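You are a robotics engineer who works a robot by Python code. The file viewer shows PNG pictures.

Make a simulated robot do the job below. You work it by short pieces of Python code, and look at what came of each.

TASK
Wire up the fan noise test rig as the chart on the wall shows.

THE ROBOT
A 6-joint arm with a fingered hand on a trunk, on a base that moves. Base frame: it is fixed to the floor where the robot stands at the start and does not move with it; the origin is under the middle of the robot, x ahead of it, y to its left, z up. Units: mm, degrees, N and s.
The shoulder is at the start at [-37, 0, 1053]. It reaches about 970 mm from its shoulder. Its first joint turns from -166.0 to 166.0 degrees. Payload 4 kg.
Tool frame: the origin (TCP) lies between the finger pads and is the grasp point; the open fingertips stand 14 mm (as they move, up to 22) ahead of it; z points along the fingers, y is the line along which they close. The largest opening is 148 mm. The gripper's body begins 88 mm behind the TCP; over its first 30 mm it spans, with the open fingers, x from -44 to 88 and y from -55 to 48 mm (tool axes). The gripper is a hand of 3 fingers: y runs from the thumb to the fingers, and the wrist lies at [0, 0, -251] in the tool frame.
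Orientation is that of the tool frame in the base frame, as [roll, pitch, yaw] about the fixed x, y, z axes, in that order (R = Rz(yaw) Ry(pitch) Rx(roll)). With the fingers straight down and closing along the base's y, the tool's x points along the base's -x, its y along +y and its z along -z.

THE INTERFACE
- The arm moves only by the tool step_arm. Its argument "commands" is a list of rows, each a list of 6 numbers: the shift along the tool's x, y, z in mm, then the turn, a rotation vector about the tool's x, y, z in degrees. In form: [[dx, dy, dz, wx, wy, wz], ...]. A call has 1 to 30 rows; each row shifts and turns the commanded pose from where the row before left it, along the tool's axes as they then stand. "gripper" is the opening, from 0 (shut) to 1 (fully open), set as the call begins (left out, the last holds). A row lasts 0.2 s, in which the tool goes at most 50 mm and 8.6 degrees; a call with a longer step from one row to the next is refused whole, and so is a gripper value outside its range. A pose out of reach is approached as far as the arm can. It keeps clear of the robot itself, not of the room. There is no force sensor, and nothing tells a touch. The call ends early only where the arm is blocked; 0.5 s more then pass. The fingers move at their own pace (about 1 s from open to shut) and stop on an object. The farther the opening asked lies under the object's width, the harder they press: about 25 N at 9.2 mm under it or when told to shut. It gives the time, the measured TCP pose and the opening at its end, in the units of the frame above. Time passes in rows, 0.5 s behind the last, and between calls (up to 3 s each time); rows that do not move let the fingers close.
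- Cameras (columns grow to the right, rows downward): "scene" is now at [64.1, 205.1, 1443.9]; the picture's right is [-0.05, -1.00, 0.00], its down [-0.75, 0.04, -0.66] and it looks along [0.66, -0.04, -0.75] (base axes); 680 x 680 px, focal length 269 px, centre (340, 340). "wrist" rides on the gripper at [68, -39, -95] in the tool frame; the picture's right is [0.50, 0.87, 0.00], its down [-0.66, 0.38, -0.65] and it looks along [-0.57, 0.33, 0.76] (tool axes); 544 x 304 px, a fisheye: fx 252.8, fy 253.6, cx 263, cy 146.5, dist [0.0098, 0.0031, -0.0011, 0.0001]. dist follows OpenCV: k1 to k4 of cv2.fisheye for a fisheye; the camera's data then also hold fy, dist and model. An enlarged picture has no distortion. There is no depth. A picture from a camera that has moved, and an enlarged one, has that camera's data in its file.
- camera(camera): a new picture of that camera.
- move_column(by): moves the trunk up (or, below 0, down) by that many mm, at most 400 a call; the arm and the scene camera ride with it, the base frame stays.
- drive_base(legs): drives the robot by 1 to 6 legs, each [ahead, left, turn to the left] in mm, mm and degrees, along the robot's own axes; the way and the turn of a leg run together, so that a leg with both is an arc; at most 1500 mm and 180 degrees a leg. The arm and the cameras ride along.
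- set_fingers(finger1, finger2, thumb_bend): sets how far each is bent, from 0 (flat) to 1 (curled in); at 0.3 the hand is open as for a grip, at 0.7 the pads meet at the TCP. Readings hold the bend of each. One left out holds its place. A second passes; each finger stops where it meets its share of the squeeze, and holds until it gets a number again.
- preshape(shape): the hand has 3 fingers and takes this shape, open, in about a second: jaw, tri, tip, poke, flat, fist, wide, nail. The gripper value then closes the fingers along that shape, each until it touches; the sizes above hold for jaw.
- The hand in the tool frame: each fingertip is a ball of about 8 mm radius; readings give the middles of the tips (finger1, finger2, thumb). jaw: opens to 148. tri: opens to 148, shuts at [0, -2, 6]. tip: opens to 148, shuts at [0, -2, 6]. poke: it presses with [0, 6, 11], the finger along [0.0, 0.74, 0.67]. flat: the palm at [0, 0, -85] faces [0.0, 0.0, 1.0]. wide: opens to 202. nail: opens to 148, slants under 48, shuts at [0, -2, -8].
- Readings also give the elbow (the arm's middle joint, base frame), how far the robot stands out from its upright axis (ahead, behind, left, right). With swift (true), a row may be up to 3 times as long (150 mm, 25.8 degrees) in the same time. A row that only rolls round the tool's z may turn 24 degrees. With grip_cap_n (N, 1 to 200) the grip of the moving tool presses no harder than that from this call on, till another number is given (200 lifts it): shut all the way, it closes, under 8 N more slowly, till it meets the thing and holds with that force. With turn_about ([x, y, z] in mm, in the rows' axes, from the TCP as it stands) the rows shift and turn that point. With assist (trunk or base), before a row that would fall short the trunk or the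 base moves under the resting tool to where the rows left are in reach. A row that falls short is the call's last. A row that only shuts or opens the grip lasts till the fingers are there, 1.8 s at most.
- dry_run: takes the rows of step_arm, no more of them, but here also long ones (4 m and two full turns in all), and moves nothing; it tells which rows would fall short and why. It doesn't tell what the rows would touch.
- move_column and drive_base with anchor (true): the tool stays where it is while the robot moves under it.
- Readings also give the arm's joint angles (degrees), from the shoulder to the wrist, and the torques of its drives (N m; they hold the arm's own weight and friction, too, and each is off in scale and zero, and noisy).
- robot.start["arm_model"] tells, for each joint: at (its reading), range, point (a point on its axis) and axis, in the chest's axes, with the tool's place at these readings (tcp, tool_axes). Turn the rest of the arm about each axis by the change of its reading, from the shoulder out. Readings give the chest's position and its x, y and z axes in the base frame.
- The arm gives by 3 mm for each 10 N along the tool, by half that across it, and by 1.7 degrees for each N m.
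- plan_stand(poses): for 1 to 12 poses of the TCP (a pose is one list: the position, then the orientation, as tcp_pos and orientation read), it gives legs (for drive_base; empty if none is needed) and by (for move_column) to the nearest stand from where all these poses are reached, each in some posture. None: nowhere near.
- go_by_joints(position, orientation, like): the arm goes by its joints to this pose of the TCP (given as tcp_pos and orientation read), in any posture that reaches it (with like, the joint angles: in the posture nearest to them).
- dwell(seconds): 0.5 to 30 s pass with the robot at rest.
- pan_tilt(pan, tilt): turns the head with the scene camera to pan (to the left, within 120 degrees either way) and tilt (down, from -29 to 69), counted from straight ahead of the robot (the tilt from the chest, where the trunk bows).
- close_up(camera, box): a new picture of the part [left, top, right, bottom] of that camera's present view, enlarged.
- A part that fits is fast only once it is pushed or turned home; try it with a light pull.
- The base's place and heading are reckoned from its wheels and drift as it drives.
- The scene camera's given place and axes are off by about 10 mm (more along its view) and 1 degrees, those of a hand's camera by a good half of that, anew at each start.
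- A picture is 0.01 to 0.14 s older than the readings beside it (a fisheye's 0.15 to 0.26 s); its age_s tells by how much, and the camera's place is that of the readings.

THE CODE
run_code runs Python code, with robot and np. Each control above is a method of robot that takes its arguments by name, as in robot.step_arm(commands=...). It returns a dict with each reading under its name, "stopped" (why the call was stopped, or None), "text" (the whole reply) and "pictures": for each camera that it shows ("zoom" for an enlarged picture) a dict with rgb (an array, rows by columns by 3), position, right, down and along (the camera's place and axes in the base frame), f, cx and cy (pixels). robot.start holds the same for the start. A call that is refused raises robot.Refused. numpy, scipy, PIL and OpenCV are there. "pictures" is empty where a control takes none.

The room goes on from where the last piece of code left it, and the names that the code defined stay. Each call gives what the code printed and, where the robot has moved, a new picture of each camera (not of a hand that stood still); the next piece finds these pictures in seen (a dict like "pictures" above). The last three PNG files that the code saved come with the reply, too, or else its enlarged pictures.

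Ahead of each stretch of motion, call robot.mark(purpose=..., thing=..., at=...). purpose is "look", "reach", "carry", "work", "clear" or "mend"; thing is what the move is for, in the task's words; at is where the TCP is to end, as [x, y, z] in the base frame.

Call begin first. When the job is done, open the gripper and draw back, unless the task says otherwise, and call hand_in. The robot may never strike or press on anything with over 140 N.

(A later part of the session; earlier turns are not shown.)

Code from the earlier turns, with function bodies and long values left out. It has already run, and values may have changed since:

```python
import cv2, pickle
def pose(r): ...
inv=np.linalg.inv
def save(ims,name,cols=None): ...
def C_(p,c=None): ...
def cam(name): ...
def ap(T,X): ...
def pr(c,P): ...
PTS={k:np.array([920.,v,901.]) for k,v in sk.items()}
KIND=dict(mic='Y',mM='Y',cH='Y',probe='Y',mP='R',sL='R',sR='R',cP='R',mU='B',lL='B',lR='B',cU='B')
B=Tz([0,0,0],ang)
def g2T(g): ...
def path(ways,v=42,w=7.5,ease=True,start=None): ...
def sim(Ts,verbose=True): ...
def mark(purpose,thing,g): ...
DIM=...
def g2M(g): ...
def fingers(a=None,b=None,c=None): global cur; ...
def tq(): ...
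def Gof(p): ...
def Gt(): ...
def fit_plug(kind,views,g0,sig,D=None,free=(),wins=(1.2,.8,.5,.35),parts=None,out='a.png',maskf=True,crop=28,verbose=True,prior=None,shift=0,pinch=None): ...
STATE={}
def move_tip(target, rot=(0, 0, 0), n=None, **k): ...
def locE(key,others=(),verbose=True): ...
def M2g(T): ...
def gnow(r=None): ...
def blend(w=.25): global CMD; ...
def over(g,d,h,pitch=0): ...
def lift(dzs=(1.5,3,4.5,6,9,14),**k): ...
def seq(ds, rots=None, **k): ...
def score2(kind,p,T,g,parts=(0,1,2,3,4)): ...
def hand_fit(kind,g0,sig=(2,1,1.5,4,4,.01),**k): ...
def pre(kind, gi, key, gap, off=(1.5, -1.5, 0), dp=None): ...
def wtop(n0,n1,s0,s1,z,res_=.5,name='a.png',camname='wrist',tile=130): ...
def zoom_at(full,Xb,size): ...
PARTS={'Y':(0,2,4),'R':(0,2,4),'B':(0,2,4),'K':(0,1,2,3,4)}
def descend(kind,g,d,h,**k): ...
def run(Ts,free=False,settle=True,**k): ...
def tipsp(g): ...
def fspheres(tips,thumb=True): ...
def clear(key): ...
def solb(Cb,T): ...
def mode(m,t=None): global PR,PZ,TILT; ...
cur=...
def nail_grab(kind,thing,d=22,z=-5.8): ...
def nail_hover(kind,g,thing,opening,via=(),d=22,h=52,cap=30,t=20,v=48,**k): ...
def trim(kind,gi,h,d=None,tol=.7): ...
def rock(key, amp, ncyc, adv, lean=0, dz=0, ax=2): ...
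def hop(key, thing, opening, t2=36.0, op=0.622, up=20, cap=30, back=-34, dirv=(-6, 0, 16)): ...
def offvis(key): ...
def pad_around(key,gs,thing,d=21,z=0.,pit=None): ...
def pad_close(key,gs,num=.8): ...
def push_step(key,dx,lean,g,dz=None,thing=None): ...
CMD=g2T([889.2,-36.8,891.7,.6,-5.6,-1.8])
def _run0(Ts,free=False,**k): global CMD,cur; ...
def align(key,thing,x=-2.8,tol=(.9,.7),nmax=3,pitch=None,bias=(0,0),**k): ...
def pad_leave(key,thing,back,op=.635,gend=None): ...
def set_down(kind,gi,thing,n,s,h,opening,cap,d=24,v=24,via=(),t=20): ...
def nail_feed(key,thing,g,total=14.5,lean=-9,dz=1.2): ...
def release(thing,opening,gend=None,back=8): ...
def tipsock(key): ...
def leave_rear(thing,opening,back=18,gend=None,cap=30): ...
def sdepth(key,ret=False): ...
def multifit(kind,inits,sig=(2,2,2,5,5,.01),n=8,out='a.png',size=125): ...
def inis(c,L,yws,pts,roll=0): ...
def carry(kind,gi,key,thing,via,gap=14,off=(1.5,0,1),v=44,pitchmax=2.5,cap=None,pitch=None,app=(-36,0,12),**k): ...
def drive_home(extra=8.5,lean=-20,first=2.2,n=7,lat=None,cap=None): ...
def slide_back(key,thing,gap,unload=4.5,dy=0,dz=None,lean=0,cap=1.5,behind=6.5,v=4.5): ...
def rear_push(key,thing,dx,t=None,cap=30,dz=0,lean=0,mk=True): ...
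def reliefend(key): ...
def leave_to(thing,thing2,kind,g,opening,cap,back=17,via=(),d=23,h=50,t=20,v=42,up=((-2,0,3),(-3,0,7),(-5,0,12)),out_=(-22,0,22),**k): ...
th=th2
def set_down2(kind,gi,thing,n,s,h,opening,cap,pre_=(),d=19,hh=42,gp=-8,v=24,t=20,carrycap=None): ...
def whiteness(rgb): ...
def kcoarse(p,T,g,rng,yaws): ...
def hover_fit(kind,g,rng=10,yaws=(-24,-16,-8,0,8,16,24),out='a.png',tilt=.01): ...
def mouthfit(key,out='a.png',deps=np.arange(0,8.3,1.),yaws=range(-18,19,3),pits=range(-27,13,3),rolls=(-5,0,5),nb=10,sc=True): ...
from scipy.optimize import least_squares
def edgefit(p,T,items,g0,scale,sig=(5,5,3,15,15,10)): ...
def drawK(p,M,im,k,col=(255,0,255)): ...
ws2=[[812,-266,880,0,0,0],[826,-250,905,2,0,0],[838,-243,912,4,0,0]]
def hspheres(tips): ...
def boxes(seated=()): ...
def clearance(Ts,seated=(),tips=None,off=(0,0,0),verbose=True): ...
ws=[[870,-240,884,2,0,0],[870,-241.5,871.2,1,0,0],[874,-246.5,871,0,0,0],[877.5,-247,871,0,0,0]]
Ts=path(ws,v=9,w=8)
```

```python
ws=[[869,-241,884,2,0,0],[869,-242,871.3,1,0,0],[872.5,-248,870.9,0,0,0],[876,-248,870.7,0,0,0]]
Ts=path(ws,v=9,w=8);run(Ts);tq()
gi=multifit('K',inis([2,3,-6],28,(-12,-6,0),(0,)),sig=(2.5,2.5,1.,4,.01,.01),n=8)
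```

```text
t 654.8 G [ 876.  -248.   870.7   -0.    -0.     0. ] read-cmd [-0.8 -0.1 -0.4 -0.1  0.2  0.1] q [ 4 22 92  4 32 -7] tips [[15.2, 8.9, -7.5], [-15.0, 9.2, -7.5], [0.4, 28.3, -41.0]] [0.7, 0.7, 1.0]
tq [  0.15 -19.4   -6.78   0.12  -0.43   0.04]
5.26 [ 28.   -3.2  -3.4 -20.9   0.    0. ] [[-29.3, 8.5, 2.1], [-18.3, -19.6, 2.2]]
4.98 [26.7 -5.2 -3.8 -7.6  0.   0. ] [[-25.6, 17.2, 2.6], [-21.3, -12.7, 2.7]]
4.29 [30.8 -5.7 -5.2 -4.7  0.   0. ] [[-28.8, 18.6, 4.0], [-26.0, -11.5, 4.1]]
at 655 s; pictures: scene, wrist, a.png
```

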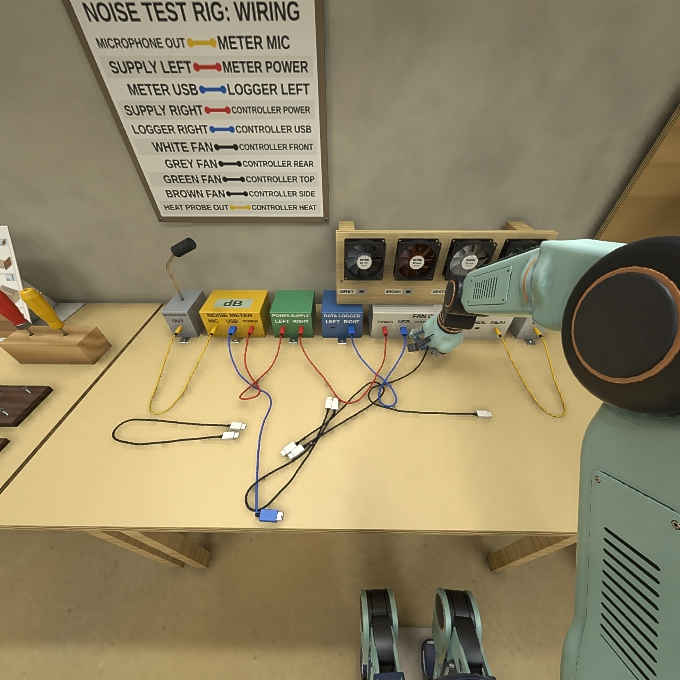

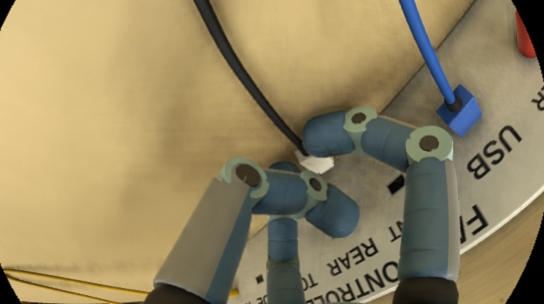

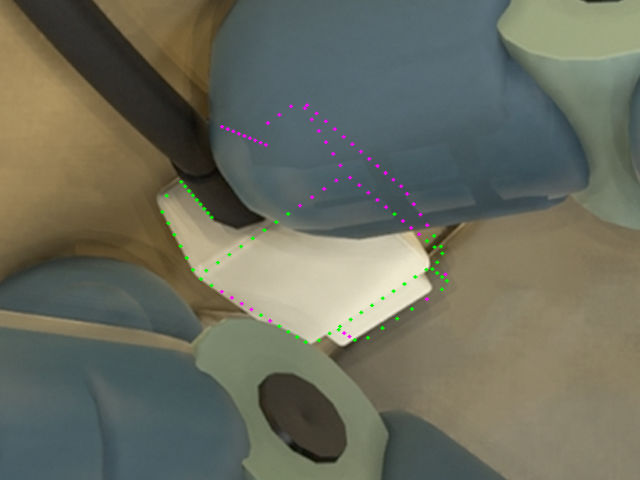

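```python
gi=multifit('K',[[30.5,-6,-5.3,-23,0,0],[31.5,-6.5,-5.8,-25,0,0],[30,-5,-5,-22,0,0]],sig=(1.5,1.5,.5,3,.01,.01),n=8)
Mp=g2M(gnow())@g2M(gi);print(M2g(Mp))
for yw in(-14,-18,-22):
    gt=np.r_[ap(Mp,[-27.5,0,0])[:2],gnow()[2],yw,0,0];print(gt);clearance([g2T(gt)],['cU'],off=offvis('cF'))
```

```text
6.53 [ 30.4  -6.1  -5.  -23.1   0.    0. ] [[-33.0, 9.0, 3.7], [-20.9, -18.7, 3.9]]
6.52 [ 30.7  -6.2  -5.1 -23.1   0.    0. ] [[-33.3, 9.1, 3.9], [-21.1, -18.6, 4.0]]
6.51 [ 30.9  -6.4  -5.3 -23.1   0.    0. ] [[-33.6, 9.1, 4.0], [-21.5, -18.5, 4.1]]
[ 906.44 -254.05  865.72  -23.14    0.      0.  ]
[ 881.15 -243.24  870.7   -14.      0.      0.  ]
{'ctrl': (4.2, 0, 9), 'cU': (0.7, 0, 9), 'cUr': (5.7, 0, 9)}
[ 881.15 -243.24  870.7   -18.      0.      0.  ]
{'ctrl': (1.0, 0, 9), 'cU': (2.3, 0, 9), 'cUr': (7.3, 0, 9)}
[ 881.15 -243.24  870.7   -22.      0.      0.  ]
{'ctrl': (-2.2, 0, 9), 'cU': (4.2, 0, 9), 'cUr': (9.2, 0, 9)}
at 655 s; pictures: a.png
```

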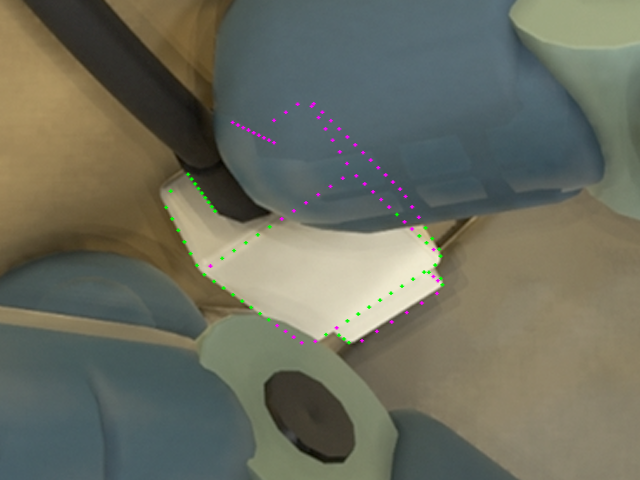

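```python
gt=np.r_[ap(Mp,[-28.3,0,0])[:2],gnow()[2]+.3,-17.5,0,0];run(path([gt],v=4,w=6));tq()
gi=hand_fit('K',[28.3,-2.7,-5.3,-5.6,0,0],sig=(1.5,1.5,.5,3,.01,.01),parts=PARTS['K'],n=10);print(tipsp(gi))
```

```text
t 656.5 G [ 880.4 -242.9  871.   -17.5    0.     0. ] read-cmd [-0.1  1.   1.9 -0.  -0.1  0. ] q [  0  23  90 -12  34  26] tips [[15.2, 8.9, -7.5], [-15.0, 9.2, -7.5], [0.5, 28.5, -40.3]] [0.7, 0.7, 1.0]
tq [  0.13 -19.68  -7.09  -0.02  -0.34   0.01]
K g [27.11 -2.81 -5.97 -8.34  0.    0.  ] score 6.25 sd [0.32 0.22 0.2  0.16 0.02 0.02]
[[-25.8, 14.4, 4.7], [-21.2, -15.4, 4.9]]
at 656 s; pictures: scene, wrist, a.png
```

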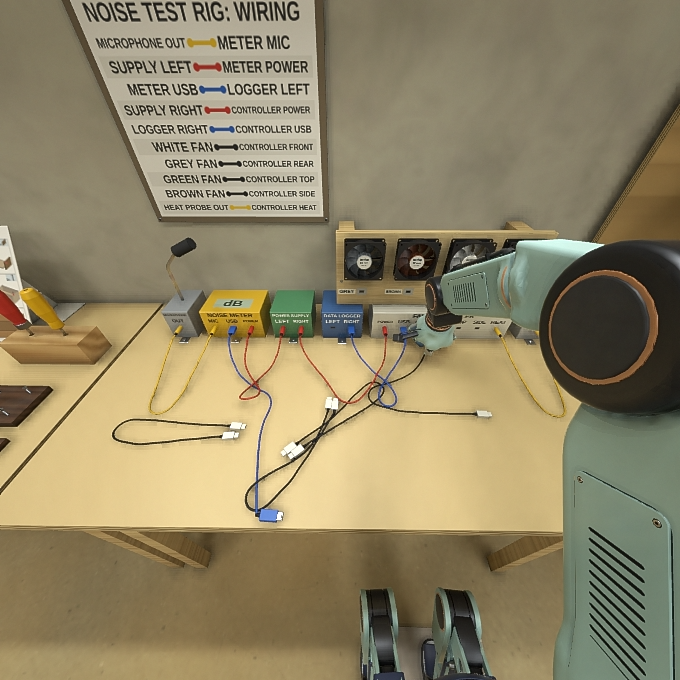

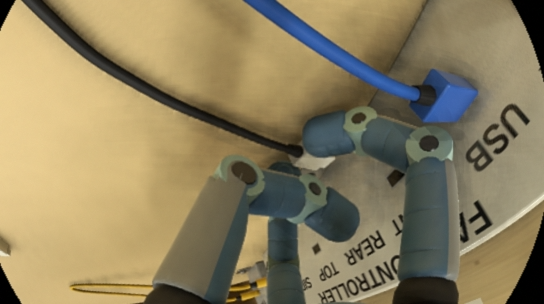

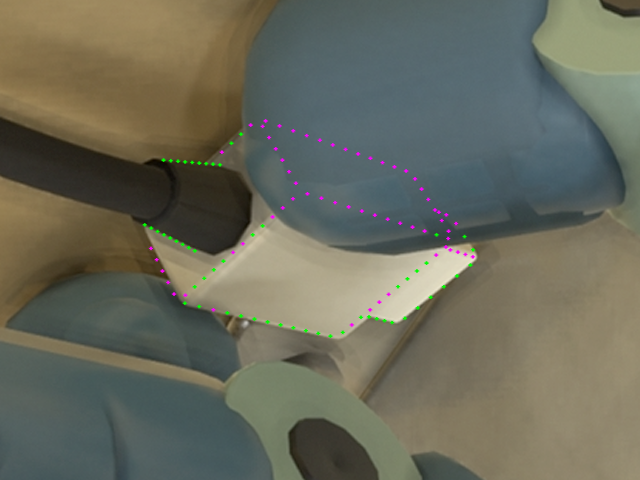

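```python
mark('mend',th,[838,-250,872,-25,0,0]);seq([[0,0,-.2]],settle=False,grip_cap_n=12);fingers(.97,None,.97)
g=gnow();run(path([g+[-14,0,.8,0,0,0],g+[-46,-6,1.2,-6,0,0]],v=14,w=8),settle=True);tq()
gi=multifit('K',inis([-1.5,0,-5.5],24,(-8,-16,-24),(0,)),sig=(2.5,2,1.,4,3,3),n=6)
```

```text
t 657.2 G [ 880.4 -242.9  870.8  -17.5    0.     0. ] read-cmd [-0.1  1.   2.   0.2 -0.1  0. ] q [  0  23  90 -12  34  26] tips [[15.2, 8.9, -7.5], [-15.0, 9.2, -7.5], [0.0, 27.0, -41.5]] [0.7, 0.7, 1.0]
t 658.3 G [ 880.4 -242.9  870.8  -17.5    0.     0. ] read-cmd [-0.1  1.   2.1  0.1 -0.1  0.1] q [  0  23  90 -12  34  26] tips [[13.8, 6.2, -8.0], [-13.5, 4.8, -8.0], [-0.2, 26.8, -42.4]] [0.72, 0.72, 1.0]
tips in G [[0.9, 13.8, -1.8], [-0.4, -13.5, -2.3], [7.1, -0.2, 37.8]]
t 659.8 G [ 834.4 -248.9  872.   -23.5    0.     0. ] read-cmd [-0.2  0.8 -0.5  0.2  0.1 -0.1] q [ -1  18 100 -17  32  37] tips [[13.8, 6.2, -8.0], [-13.5, 4.8, -8.0], [-0.2, 26.8, -42.4]] [0.72, 0.72, 1.0]
tq [ -0.21 -17.25  -7.04  -0.03  -0.21   0.03]
4.8 [ 23.   -1.8  -5.4 -10.4   2.5  -0.8] [[-24.7, 11.3, 2.7], [-21.0, -15.8, 2.0]]
4.09 [ 24.   -6.2  -6.7 -16.    0.8  -4.1] [[-27.7, 12.5, 5.4], [-21.5, -14.0, 3.1]]
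3.71 [ 22.2  -7.1  -5.8 -25.4  -0.3  -1.4] [[-28.1, 9.6, 4.4], [-17.6, -15.6, 3.2]]
at 660 s; pictures: scene, wrist, a.png
```

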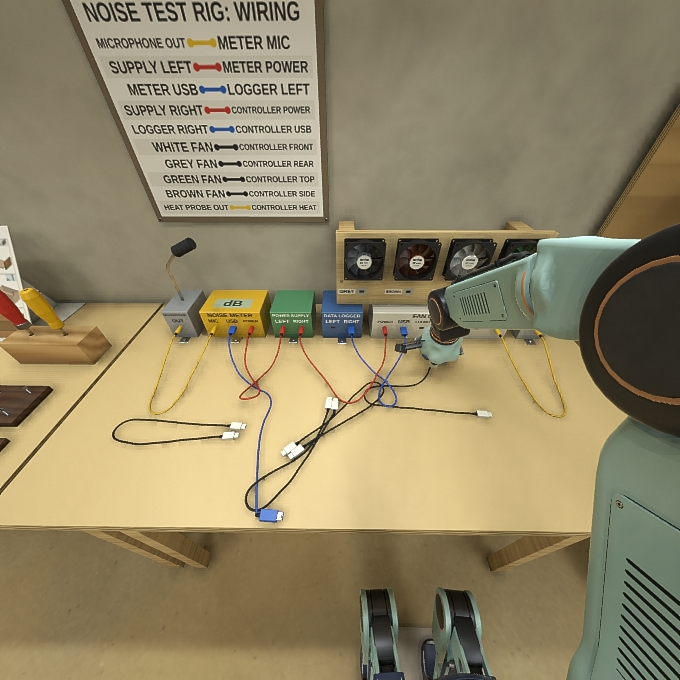

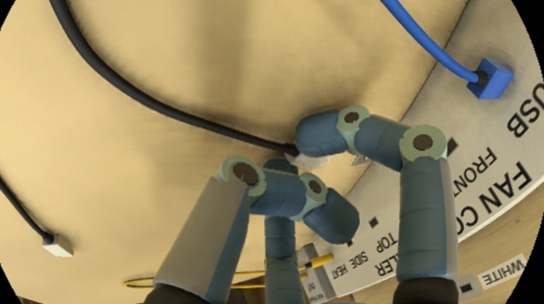

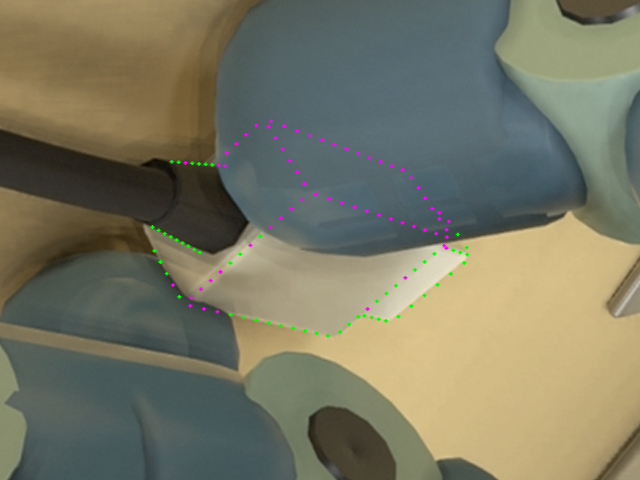

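```python
g=gnow();gp=M2g(g2M(g)@g2M(gi));gp[2]=865.3;gp[4:]=0;T1=g2T(g+[0,0,1.5,0,0,0]);T2=g2T(g+[0,0,20,0,0,0]);mode('nail',20);gh=over(gp+[2,-3,0,-4,0,0],22,48);g2=M2g(inv(B)@T2@Gt())
run([CMD,T1,T2]+path([gh],start=g2,v=20,w=8,ease=False)[1:],gripper=.135,grip_cap_n=30,free=True,settle=False)
fingers(None,1.0,None);blend(.3);gK=hover_fit('K',gp+[2,-3,0,-4,0,0],rng=16)
```

```text
t 661.1 G [ 839.5 -249.6  913.7  -37.9    0.     0. ] read-cmd [ 0.1 -1.   1.1 -0.1  0.2  0.1] q [ -2  18  92 -19  45  52] tips [[15.8, 9.1, -7.7], [-16.1, 8.5, -7.2], [-0.6, -14.9, -9.0]] [0.7, 0.7, 0.59]
t 662.2 G [ 839.5 -249.6  913.7  -37.9    0.     0. ] read-cmd [ 0.1 -1.   0.9 -0.   0.1  0.1] q [ -2  18  92 -19  45  52] tips [[15.8, 9.1, -7.7], [-16.1, 8.5, -7.2], [-0.2, 26.2, -37.5]] [0.7, 0.7, 1.0]
tips in G [[3.7, 15.8, -1.1], [3.3, -16.1, -1.8], [9.6, -0.2, 32.8]]
K [ 860.4 -271.6  865.6  -37.6    0.     0. ] score 7.4 table by vision 861.7
at 662 s; pictures: scene, wrist, a.png
```

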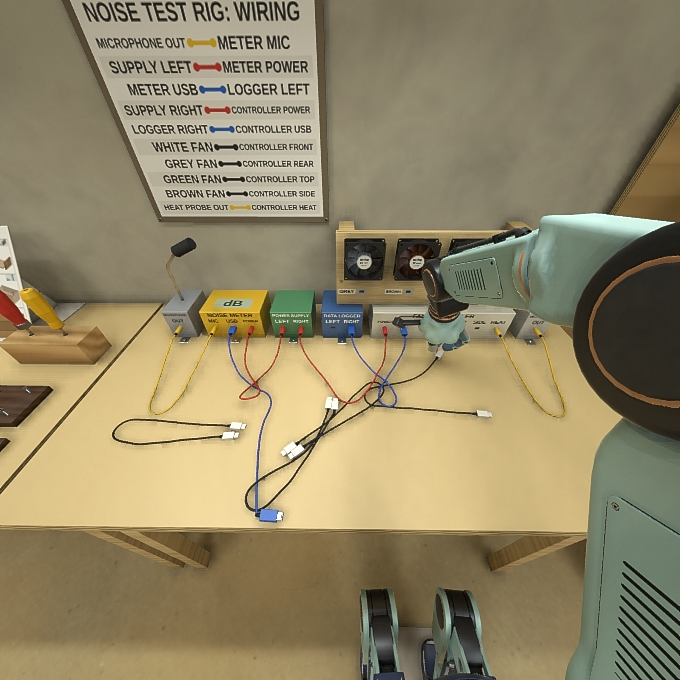

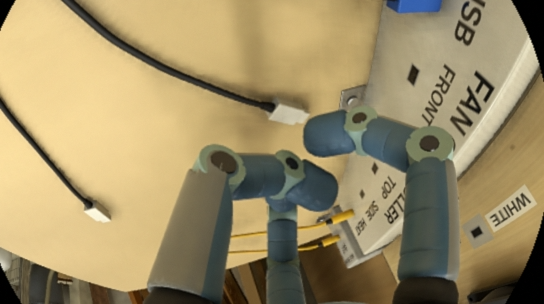

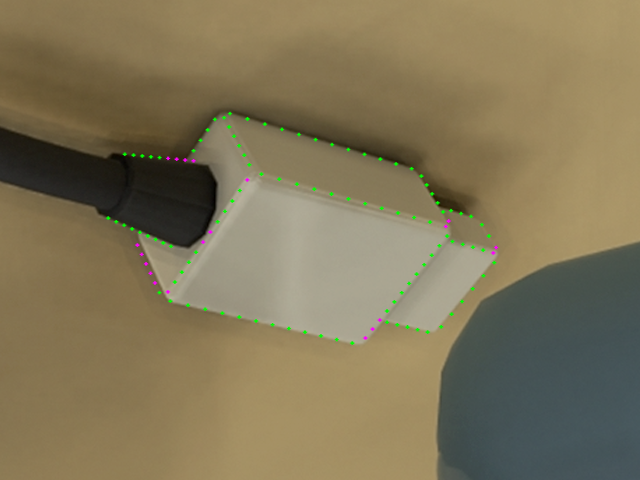

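```python
g_=gK.copy();g_[:3]=ap(g2M(gK),[-25,0,0]);g_[3]-=2;g_[:3]=ap(g2M(g_),[25,0,0])
mark('reach',th,over(g_,27.5,5));gi=descend('K',g_,27.5,4.8);print(tipsp(gi))
```

```text
t 663.8 G [ 838.6 -254.7  870.4  -39.6    0.     0. ] read-cmd [-0.5  0.6 -0.1  0.2  0.1  0. ] q [ -2  21  94 -21  40  56] tips [[14.8, 8.9, -8.3], [-16.1, 8.5, -7.2], [0.4, 27.6, -39.9]] [0.7, 0.7, 1.0]
tq [ -0.12 -18.83  -6.85  -0.1   -0.16   0.03]
K g [27.92  0.66 -4.38  1.58  0.    0.  ] score 4.4 sd [0.34 0.23 0.21 0.19 0.02 0.02]
[[-24.2, 14.8, 3.8], [-25.1, -16.1, 2.6]]
at 664 s; pictures: scene, wrist, a.png
```

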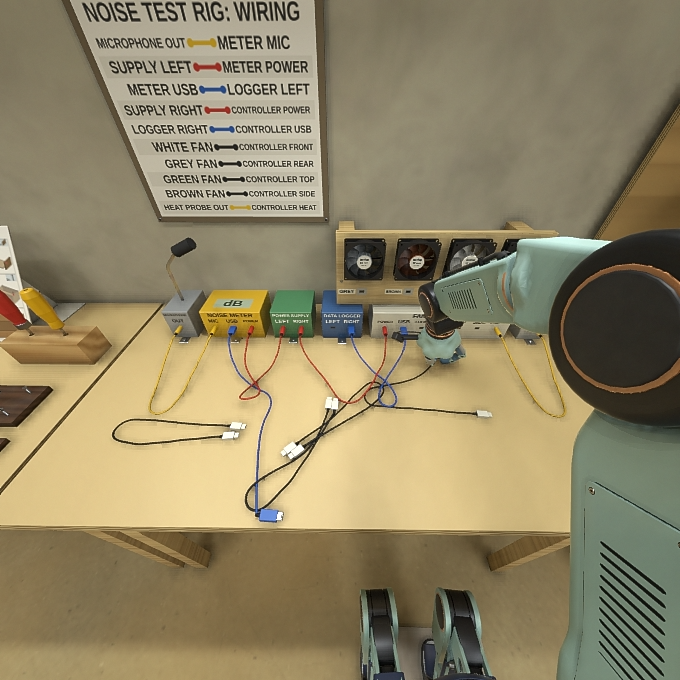

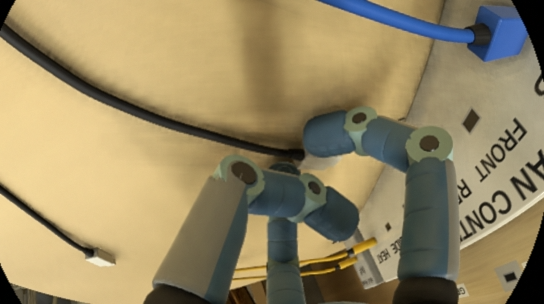

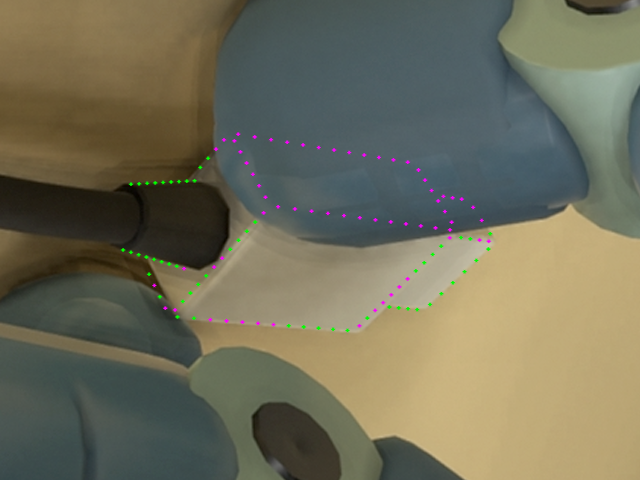

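```python
fingers(.97,None,.97);tq()
mark('carry',th,gnow()+[0,0,16,0,0,0]);lift((2,5,9,14))
gi=multifit('K',inis([-1,0,-4.8],26,(-4,2,8),(-4,4)),sig=(2,1.2,1.2,4,4,3),n=6)
```

```text
t 664.8 G [ 838.6 -254.7  870.4  -39.6    0.     0. ] read-cmd [-0.5  0.6 -0.2  0.2  0.1  0. ] q [ -2  21  94 -21  40  56] tips [[7.9, 2.1, -13.0], [-9.3, 2.8, -13.7], [0.4, 27.6, -39.9]] [0.76, 0.76, 1.0]
tips in G [[-4.7, 7.9, 1.5], [-4.3, -9.3, 2.4], [10.1, 0.4, 35.5]]
tq [ -0.1  -18.74  -7.06  -0.13  -0.2    0.04]
t 666.1 G [ 838.6 -254.7  884.4  -39.6    0.     0. ] read-cmd [-0.6  0.5 -0.7  0.2  0.1  0. ] q [ -2  20  94 -20  42  55] tips [[8.4, 2.8, -11.5], [-7.8, 2.7, -11.4], [0.2, 28.0, -39.3]] [0.76, 0.75, 1.0]
tq [ -0.28 -18.17  -7.15  -0.16  -0.2    0.08]
[[-3.5, 8.4, 0.3], [-3.6, -7.8, 0.2], [10.7, 0.2, 35.1]]
3.06 [28.6 -1.6 -4.4 -8.8  5.3 -2.8] [[-33.6, 4.9, 1.8], [-31.2, -11.1, 1.1]]
2.95 [28.  -1.2 -4.1 -5.7  5.5 -0.7] [[-32.5, 6.4, 1.3], [-31.0, -9.7, 1.2]]
2.92 [ 23.6  -1.4  -3.4  -1.1 -10.1   2.2] [[-26.2, 9.6, 8.1], [-26.0, -6.6, 8.5]]
2.86 [26.3  2.7 -1.3  4.6  0.4 -2.6] [[-29.3, 8.0, 1.8], [-30.6, -8.1, 1.0]]
at 666 s; pictures: scene, wrist, a.png
```

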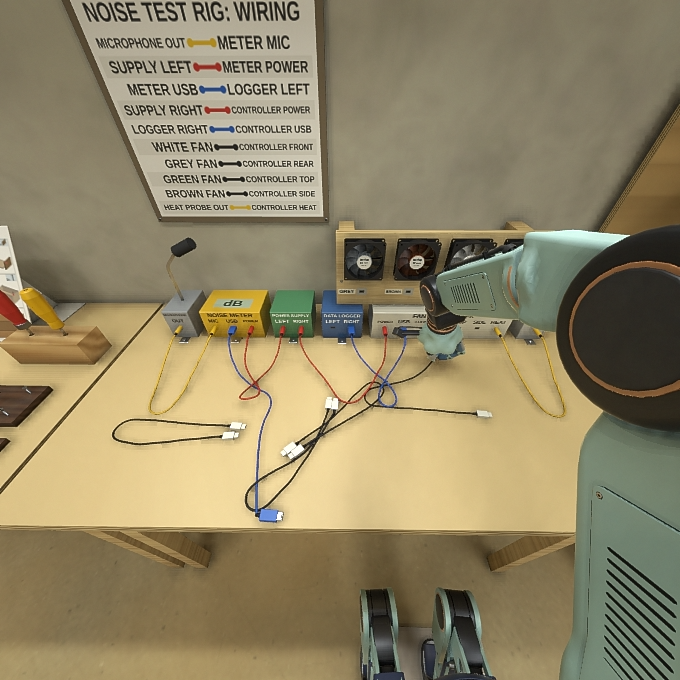

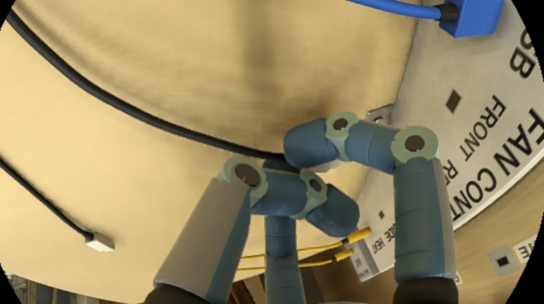

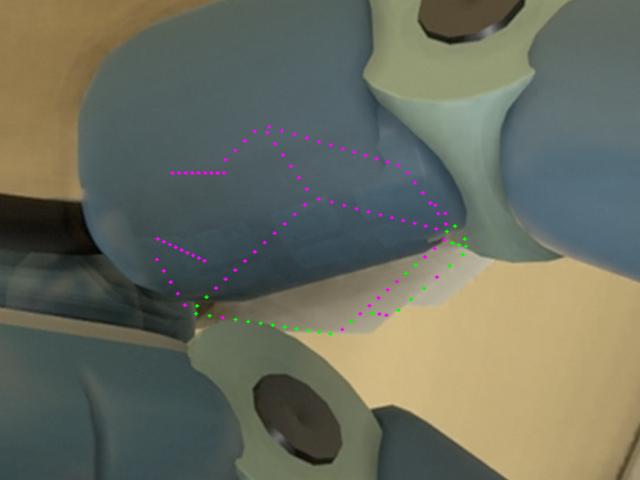

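```python
gi=multifit('K',[[x,y,z,yw,pt,0] for x,z,pt in((33,-4,0),(31,-1,-6),(35,-7,6),(29,1,-10)) for y,yw in((0,0),(2,4))],sig=(1.5,1.2,1.2,3,3,3),n=5)
full=cam('wrist');p=zoom_at(full,ap(Gof(full),[18,0,-4]),90);im=(255*(p['rgb']/255.)**.7).astype('u1')
q=zoom_at(cam('scene'),ap(pose(cur)@Gt(),[15,0,-4]),34);save([cv2.resize(im,(680,680),interpolation=cv2.INTER_CUBIC),q['rgb']],'b.png')
```

```text
3.21 [34.5 -2.2 -5.2  2.7  3.1  3.6] [[-37.7, 12.5, 2.7], [-38.5, -3.6, 3.6]]
3.21 [34.5 -2.2 -5.3  3.   3.3  3.5] [[-37.6, 12.8, 2.7], [-38.5, -3.4, 3.5]]
3.19 [33.3 -2.  -4.7  0.2  2.1  2.9] [[-36.9, 10.7, 3.1], [-37.0, -5.5, 3.8]]
3.11 [27.6  1.4 -1.1  6.2 -7.4  5.9] [[-29.8, 10.8, 4.2], [-31.6, -5.2, 5.9]]
at 666 s; pictures: a.png, b.png
```

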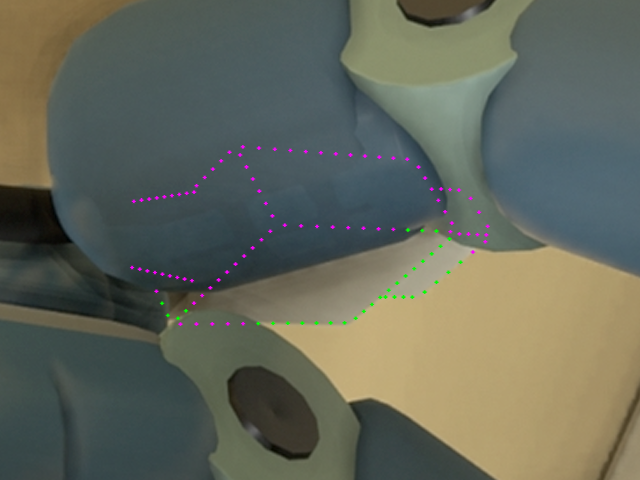

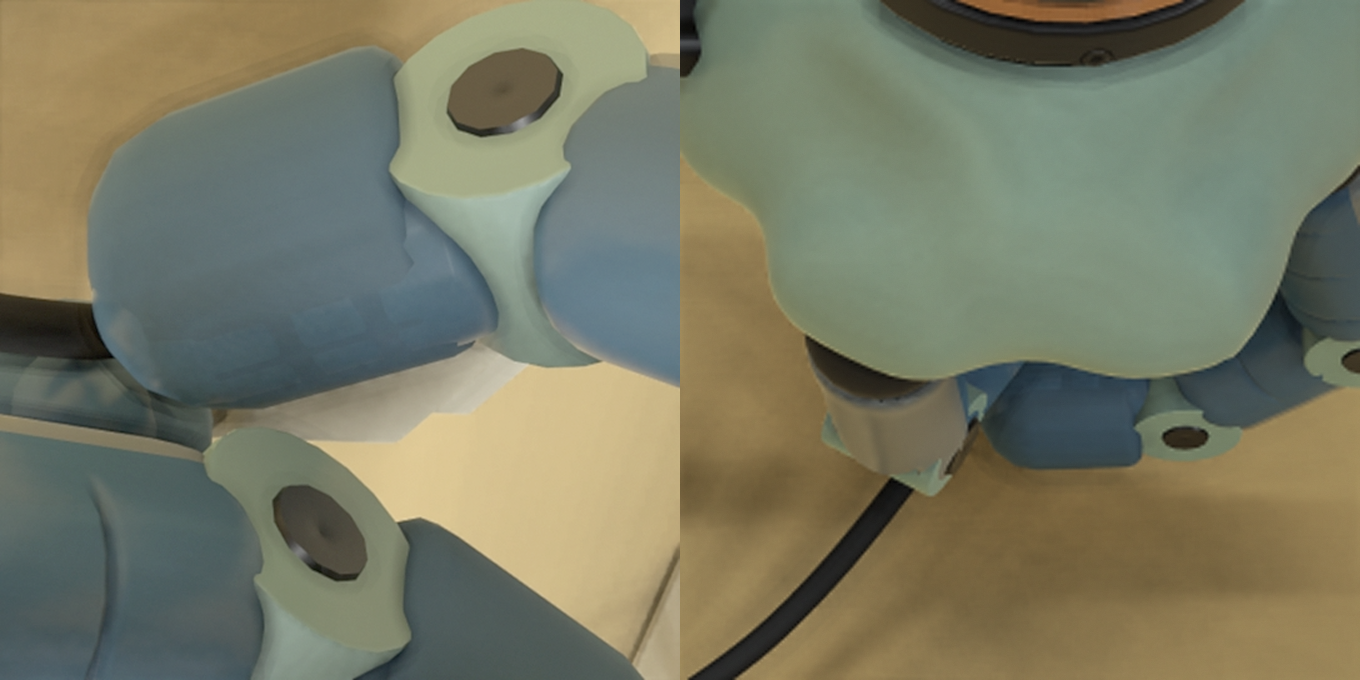

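```python
def pfit(inits,sig=(2,1.2,1.2,3,3,3),out='a.png',size=105,zp=None,G=None,p=None,verbose=True):
    tp=ap(inv(Gt()),np.array(cur['fingertips']))[:2].mean(0);kind='K';R_=[]
    if p is None:full=cam('wrist');G=Gof(full);p=zoom_at(full,ap(G@g2M(inits[0]),[-8,0,0]),size)
    for g0 in inits:
        g,D,ims=fit_plug(kind,[(p,G)],np.array(g0,float),np.array(sig)*1.5,wins=(1.5,1.,.6,.4,.3),parts=PARTS[kind],out=None,verbose=False,pinch=(tp[1]*.5,.5))
        q=ap(inv(g2M(g)),tp);R_.append((score2(kind,p,G,g,PARTS[kind])-.1*q[1]**2-(0 if zp is None else .05*(q[2]-zp)**2),g,ims[0],p['Mx'],np.sqrt(np.diag(D['cov']))))
    R_.sort(key=lambda a:-a[0])
    if verbose:
        for s_,g,_,_,sd in R_[:3]:print(round(s_,2),g.round(1),tipsp(g),sd.round(1))
    p['Mx']=R_[0][3];p['im']=R_[0][2]
    if out:save(R_[0][2],out)
    return R_[0][1]
gi=pfit([[x,y,z,yw,pt,0] for x,z,pt in((30.5,-1.2,0),(29,0,-4),(32,-3,4),(28,1.5,-7)) for y,yw in((0.3,0),(2,3),(-1.5,-3))])
```

```text
3.38 [32.4 -1.1 -3.6 -2.   5.6  9.4] [[-36.5, 8.1, -1.0], [-35.9, -7.9, 1.6]] [0.6 0.4 0.3 0.6 0.3 0.5]
3.28 [33.7 -2.8 -5.  -5.1  6.1  7.9] [[-38.4, 8.0, 0.1], [-37.0, -8.0, 2.3]] [0.6 0.3 0.3 0.5 0.4 0.7]
3.1 [32.2 -0.5 -4.  -1.2  5.2  0.2] [[-36.1, 8.1, 1.0], [-35.8, -8.1, 0.9]] [0.6 0.4 0.4 0.5 0.4 0.6]
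at 666 s; pictures: a.png
```

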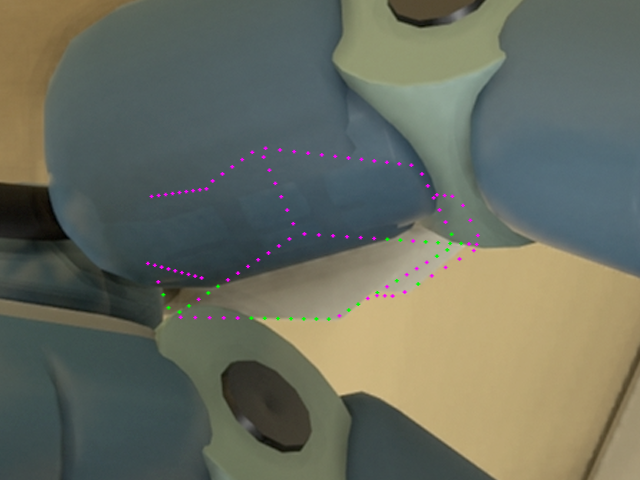

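```python
def manfit(p,G,pts,g0,scale,pz=(0.,1.2),py=.5,ell=None,rollsig=5,out='a.png',draw=True):
    D=DIM['K'];L,w,h=D['L'],D['W']/2-.1,D['H']/2-.1;wp,hp,Lp=D['Wp']/2,D['Hp']/2,D['Lp'];c=C_(p);tp=ap(inv(Gt()),np.array(cur['fingertips']))[:2].mean(0)
    F={'FR':([0,-w,h],None),'PR':([Lp,-wp,hp],None),'RR':([-L,-w,h],None),'PL':([Lp,wp,hp],None),'FL':([0,w,h],None),'RB':([-L,-w,-h],None),'right':([-L,-w,h],[0,-w,h]),'front':([0,-w,h],[0,w,h]),'pright':([0,-wp,hp],[Lp,-wp,hp]),'pfront':([Lp,-wp,hp],[Lp,wp,hp]),'rear':([-L,-w,h],[-L,w,h]),'rel':([-L-7.6,0,0],None)}
    def f(g):
        M=G@g2M(g);r=[]
        for k,uv in pts:
            a,b=F[k];uv=np.array(uv,float)*scale;A=pr(c,ap(M,a))
            if b is None:r+=list((A-uv)/2.)
            else:d=pr(c,ap(M,b))-A;r.append((d[0]*(uv-A)[1]-d[1]*(uv-A)[0])/np.linalg.norm(d)/1.)
        q=ap(inv(g2M(g)),tp*[1,.5,1]);r+=[q[1]/py,(q[2]-pz[0])/pz[1],g[5]/rollsig]
        if ell:r.append((q[0]+ell[0])/ell[1])
        return np.array(r)
    s=least_squares(f,np.array(g0,float));C=inv(s.jac.T@s.jac);g=s.x;J_=np.array([(ap(g2M(g+.01*e),[Lp,0,0])-ap(g2M(g),[Lp,0,0]))/.01 for e in np.eye(6)]).T
    print('g',g.round(1),'sd',np.sqrt(np.diag(C)).round(1),'nose sd',np.sqrt(np.diag(J_@C@J_.T)).round(2),'res',np.abs(s.fun).max().round(1),tipsp(g))
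    if draw:save(drawK(p,G@g2M(g),cv2.resize((255*(p['rgb']/255.)**.7).astype('u1'),(800,800),interpolation=cv2.INTER_CUBIC),800/p['rgb'].shape[0]),out)
    return g
G=Gof(full)
gi=manfit(p,G,[('FR',(398,440)),('PR',(472,412)),('right',(290,440.5)),('right',(370,441)),('front',(425,418)),('pright',(450,412.5)),('pfront',(490,398)),('pfront',(524,370))],[31,0,-2,0,0,0],p['rgb'].shape[0]/680)
```

```text
g [28.1  1.8 -1.9  2.8  3.1  3.7] sd [1.2 0.6 0.6 1.1 0.8 1.3] nose sd [1.17 0.75 0.65] res 0.7 [[-31.4, 8.2, -0.0], [-32.2, -8.0, 0.9]]
at 666 s; pictures: a.png
```

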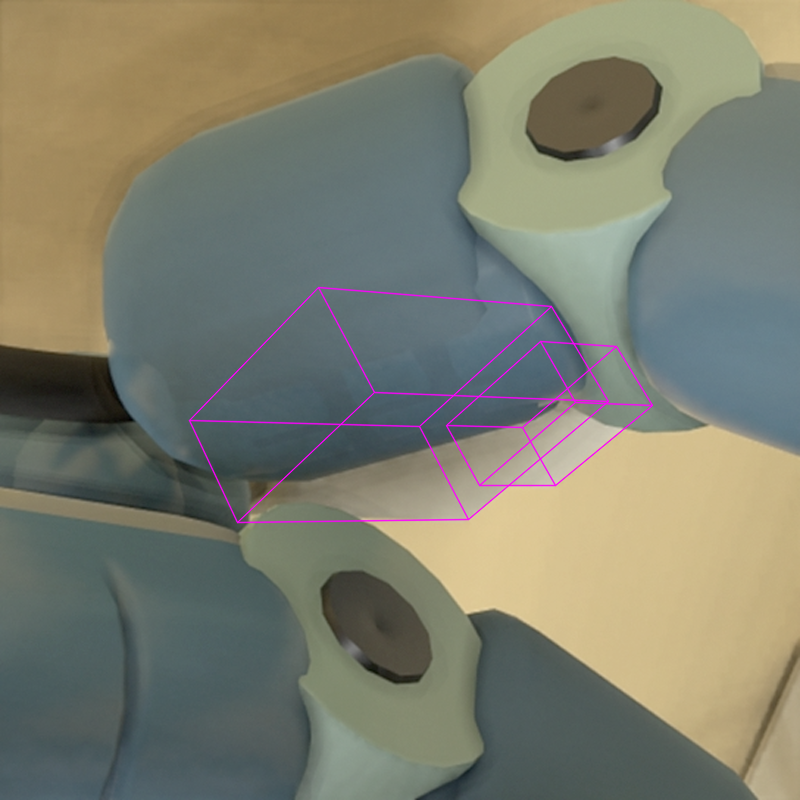

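```python
gi[5]=2.;gt=pre('K',gi,'cF',5.5,(1.2,-.3,.6));Ts=path([gt+[-16,-4,0,0,0,0],gt],v=26,w=8);print(gt)
if sim(Ts)[0]:mark('carry',th,gt);run(Ts,free=True);tq()
def peek(key,gi,size=90,out='a.png'):
    global PK
    full,E,fd=locE(key,verbose=False);G=Gof(full);GB=E@inv(B)@G;p=zoom_at(full,ap(G@g2M(gi),[-9,0,0]),size);PK=dict(p=p,G=G,GB=GB,key=key,full=full,E=E)
    im=cv2.resize((255*(p['rgb']/255.)**.8).astype('u1'),(800,800),interpolation=cv2.INTER_CUBIC);k=800/p['rgb'].shape[0];im2=drawK(p,G@g2M(gi),im.copy(),k);c=C_(p)
    u=pr(c,ap(B@inv(E),PTS[key]+np.array([[0,-5.85,-3.15],[0,5.85,-3.15],[0,5.85,3.15],[0,-5.85,3.15]])))*k;cv2.polylines(im2,[(u*16).astype('i4')],True,(0,255,255),1,cv2.LINE_AA,4)
    for v in range(0,800,100):
        cv2.line(im,(v,0),(v,8),(0,0,0),1);cv2.line(im,(0,v),(8,v),(0,0,0),1)
    save([im,im2],out);nose(gi)
def nose(gi):
    M=PK['GB']@g2M(gi);key=PK['key'];tips=ap(PK['GB']@inv(Gt()),np.array(cur['fingertips']))[:2]-PTS[key];tip=ap(M,[DIM['K']['Lp'],0,0])-PTS[key]
    STATE.update(g=gi,tip=tip,GB=PK['GB'],M=M,ang=M2g(M)[3:],key=key,q=ap(inv(M),tips.mean(0)+PTS[key]));print('nose',tip.round(2),'ypr',STATE['ang'].round(1),'G',(PK['GB'][:3,3]-PTS[key]).round(1),'tips',tips.round(1).tolist())
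peek('cF',gi)
```

```text
[ 876.86 -227.01  901.67   -2.7    -3.23   -1.85]
sim ok True n 7 end [-0. 19. 91. -5. 34.  6.  0.] min [ -2.  16.  91. -20.  32.   6.   0.] max [ 0. 20. 97. -5. 42. 55.  0.] min|J6| 32.0 maxstep [ 1.  2.  3.  4.  3. 11.]
t 668.0 G [ 876.6 -226.2  901.7   -2.7   -3.2   -1.8] read-cmd [-0.7  2.4 -0.   0.1  0.1  0. ] q [ 0 20 91 -5 34  6] tips [[8.4, 2.8, -11.5], [-8.3, 3.1, -13.0], [0.2, 28.0, -39.3]] [0.75, 0.76, 1.0]
tq [  0.55 -19.25  -7.05   0.06  -0.47   0.07]
nose [-6.2   1.85 -1.36] ypr [ 0.   0.4 -0.2] G [-42.6   1.4  -0.7] tips [[-45.8, 10.0, -0.9], [-46.9, -6.6, 1.2]]
at 668 s; pictures: scene, wrist, a.png
```

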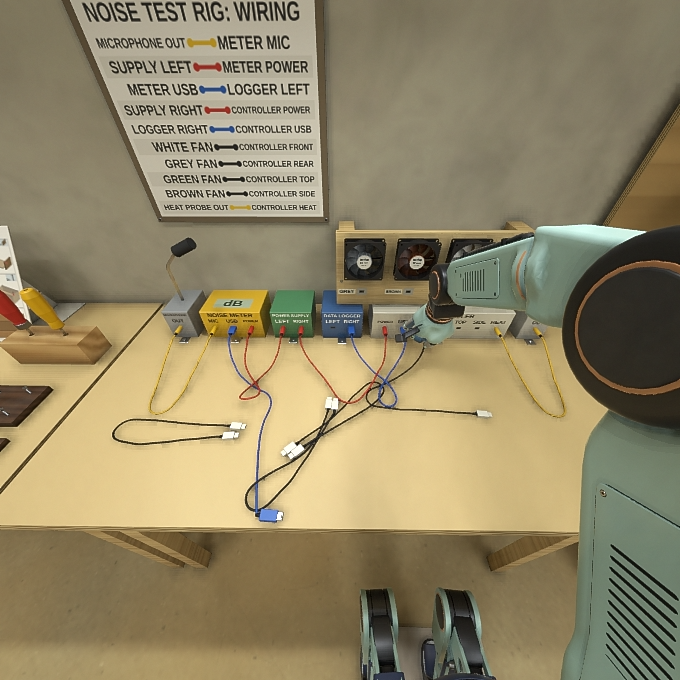

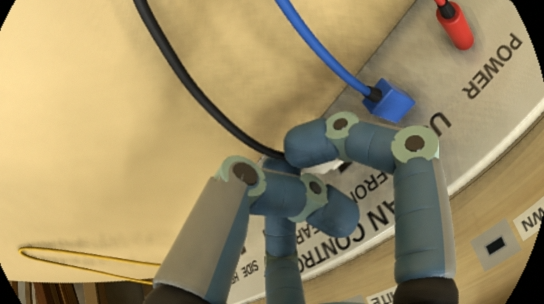

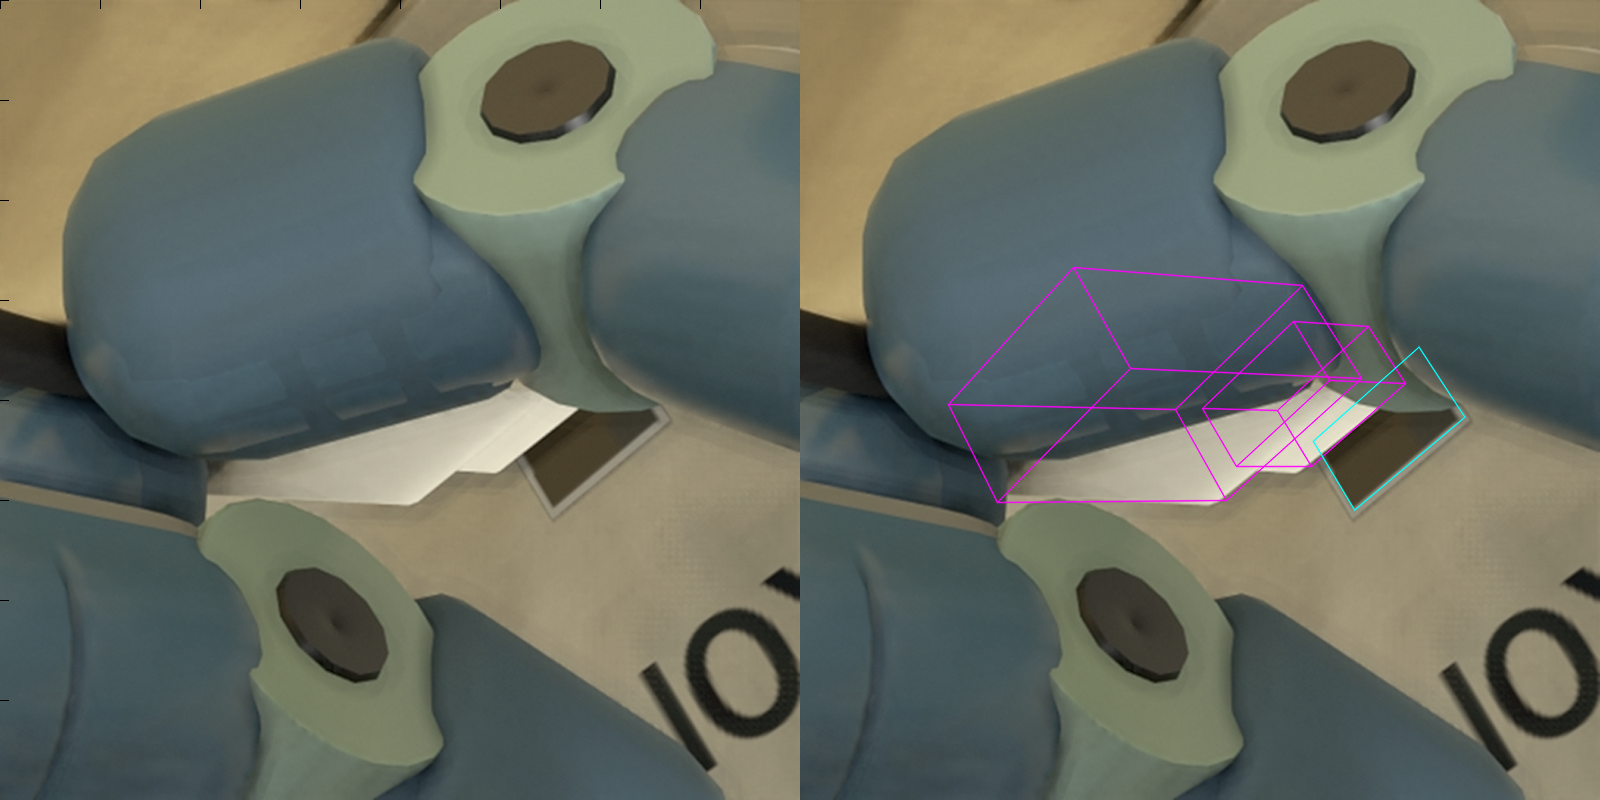

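```python
def mf(pts,gi,**k):
    g=manfit(PK['p'],PK['G'],pts,gi,PK['p']['rgb'].shape[0]/800,draw=False,**k);nose(g);return g
gi=mf([('FR',(413,505)),('PR',(497,473.5)),('right',(212,494.5)),('right',(300,499.5)),('right',(390,504)),('front',(450,476)),('pright',(464,471.5)),('pfront',(520,455)),('pfront',(572,412))],gi)
g2=pfit([gi],sig=(1,.7,.7,1.5,1.5,2),G=PK['G'],p=PK['p']);nose(g2)
```

```text
g [29.6  0.1 -2.8 -0.5  3.4  2.1] sd [1.2 0.7 0.6 1.  0.8 1.1] nose sd [1.21 0.79 0.68] res 1.6 [[-33.4, 8.0, 0.8], [-33.5, -8.6, 3.0]]
nose [-4.74 -0.4  -2.15] ypr [-3.3  0.5  0.1] G [-42.6   1.4  -0.7] tips [[-45.8, 10.0, -0.9], [-46.9, -6.6, 1.2]]
4.75 [29.9  0.  -2.8 -0.1  3.9  2.5] [[-33.6, 8.3, 0.5], [-33.9, -8.3, 2.7]] [0.6 0.4 0.3 0.5 0.3 0.5]
nose [-4.47 -0.46 -2.17] ypr [-3.   1.   0.5] G [-42.6   1.4  -0.7] tips [[-45.8, 10.0, -0.9], [-46.9, -6.6, 1.2]]
at 668 s; pictures: a.png
```

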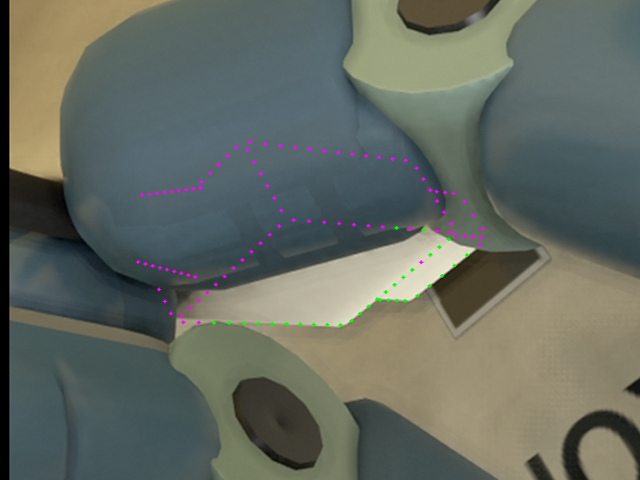

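```python
gi=g2;move_tip([-2.,0,0],(0,0,2.5),n=2);tq()
def peekfit(key,gi,**k):
    peek(key,gi,out='a.png');g=pfit([gi,gi+[0,.6,0,1,0,0],gi+[0,-.6,0,-1,0,0],gi+[-1,0,.5,0,-1,0]],sig=(1,.7,.7,1.5,1.5,1.5),G=PK['G'],p=PK['p'],out='b.png',**k);nose(g);return g
gi=peekfit('cF',gi)
```

```text
move [ 2.43 -1.21  2.17]
t 668.9 G [ 879.1 -227.4  903.8   -0.2   -3.2   -1.8] read-cmd [ 0.   1.4  0.1 -0.1  0.2 -0.1] q [ 0 20 90 -3 35  1] tips [[8.4, 2.8, -11.5], [-8.3, 3.1, -13.0], [0.2, 28.0, -39.3]] [0.75, 0.76, 1.0]
tq [  0.05 -18.66  -7.14  -0.07  -0.48   0.09]
nose [-1.37 -1.    0.73] ypr [-0.7  0.8  0.5] G [-39.6  -0.6   2. ] tips [[-43.0, 7.8, 1.8], [-43.5, -8.9, 3.9]]
5.05 [30.5 -0.3 -3.1 -1.3  4.4  1.8] [[-34.4, 7.9, 0.5], [-34.4, -8.7, 2.6]] [0.5 0.3 0.3 0.4 0.3 0.5]
5.01 [30.6 -0.4 -3.2 -1.1  4.2  1.5] [[-34.4, 8.2, 0.8], [-34.5, -8.5, 2.7]] [0.5 0.3 0.3 0.4 0.3 0.5]
4.83 [30.9 -0.9 -3.3 -2.6  4.2  2.1] [[-35.0, 7.7, 0.8], [-34.6, -8.9, 2.9]] [0.6 0.4 0.3 0.4 0.3 0.5]
nose [-0.74 -1.49  0.42] ypr [-1.8  1.2 -0.1] G [-39.6  -0.6   2. ] tips [[-43.0, 7.8, 1.8], [-43.5, -8.9, 3.9]]
at 669 s; pictures: scene, wrist, a.png, b.png
```

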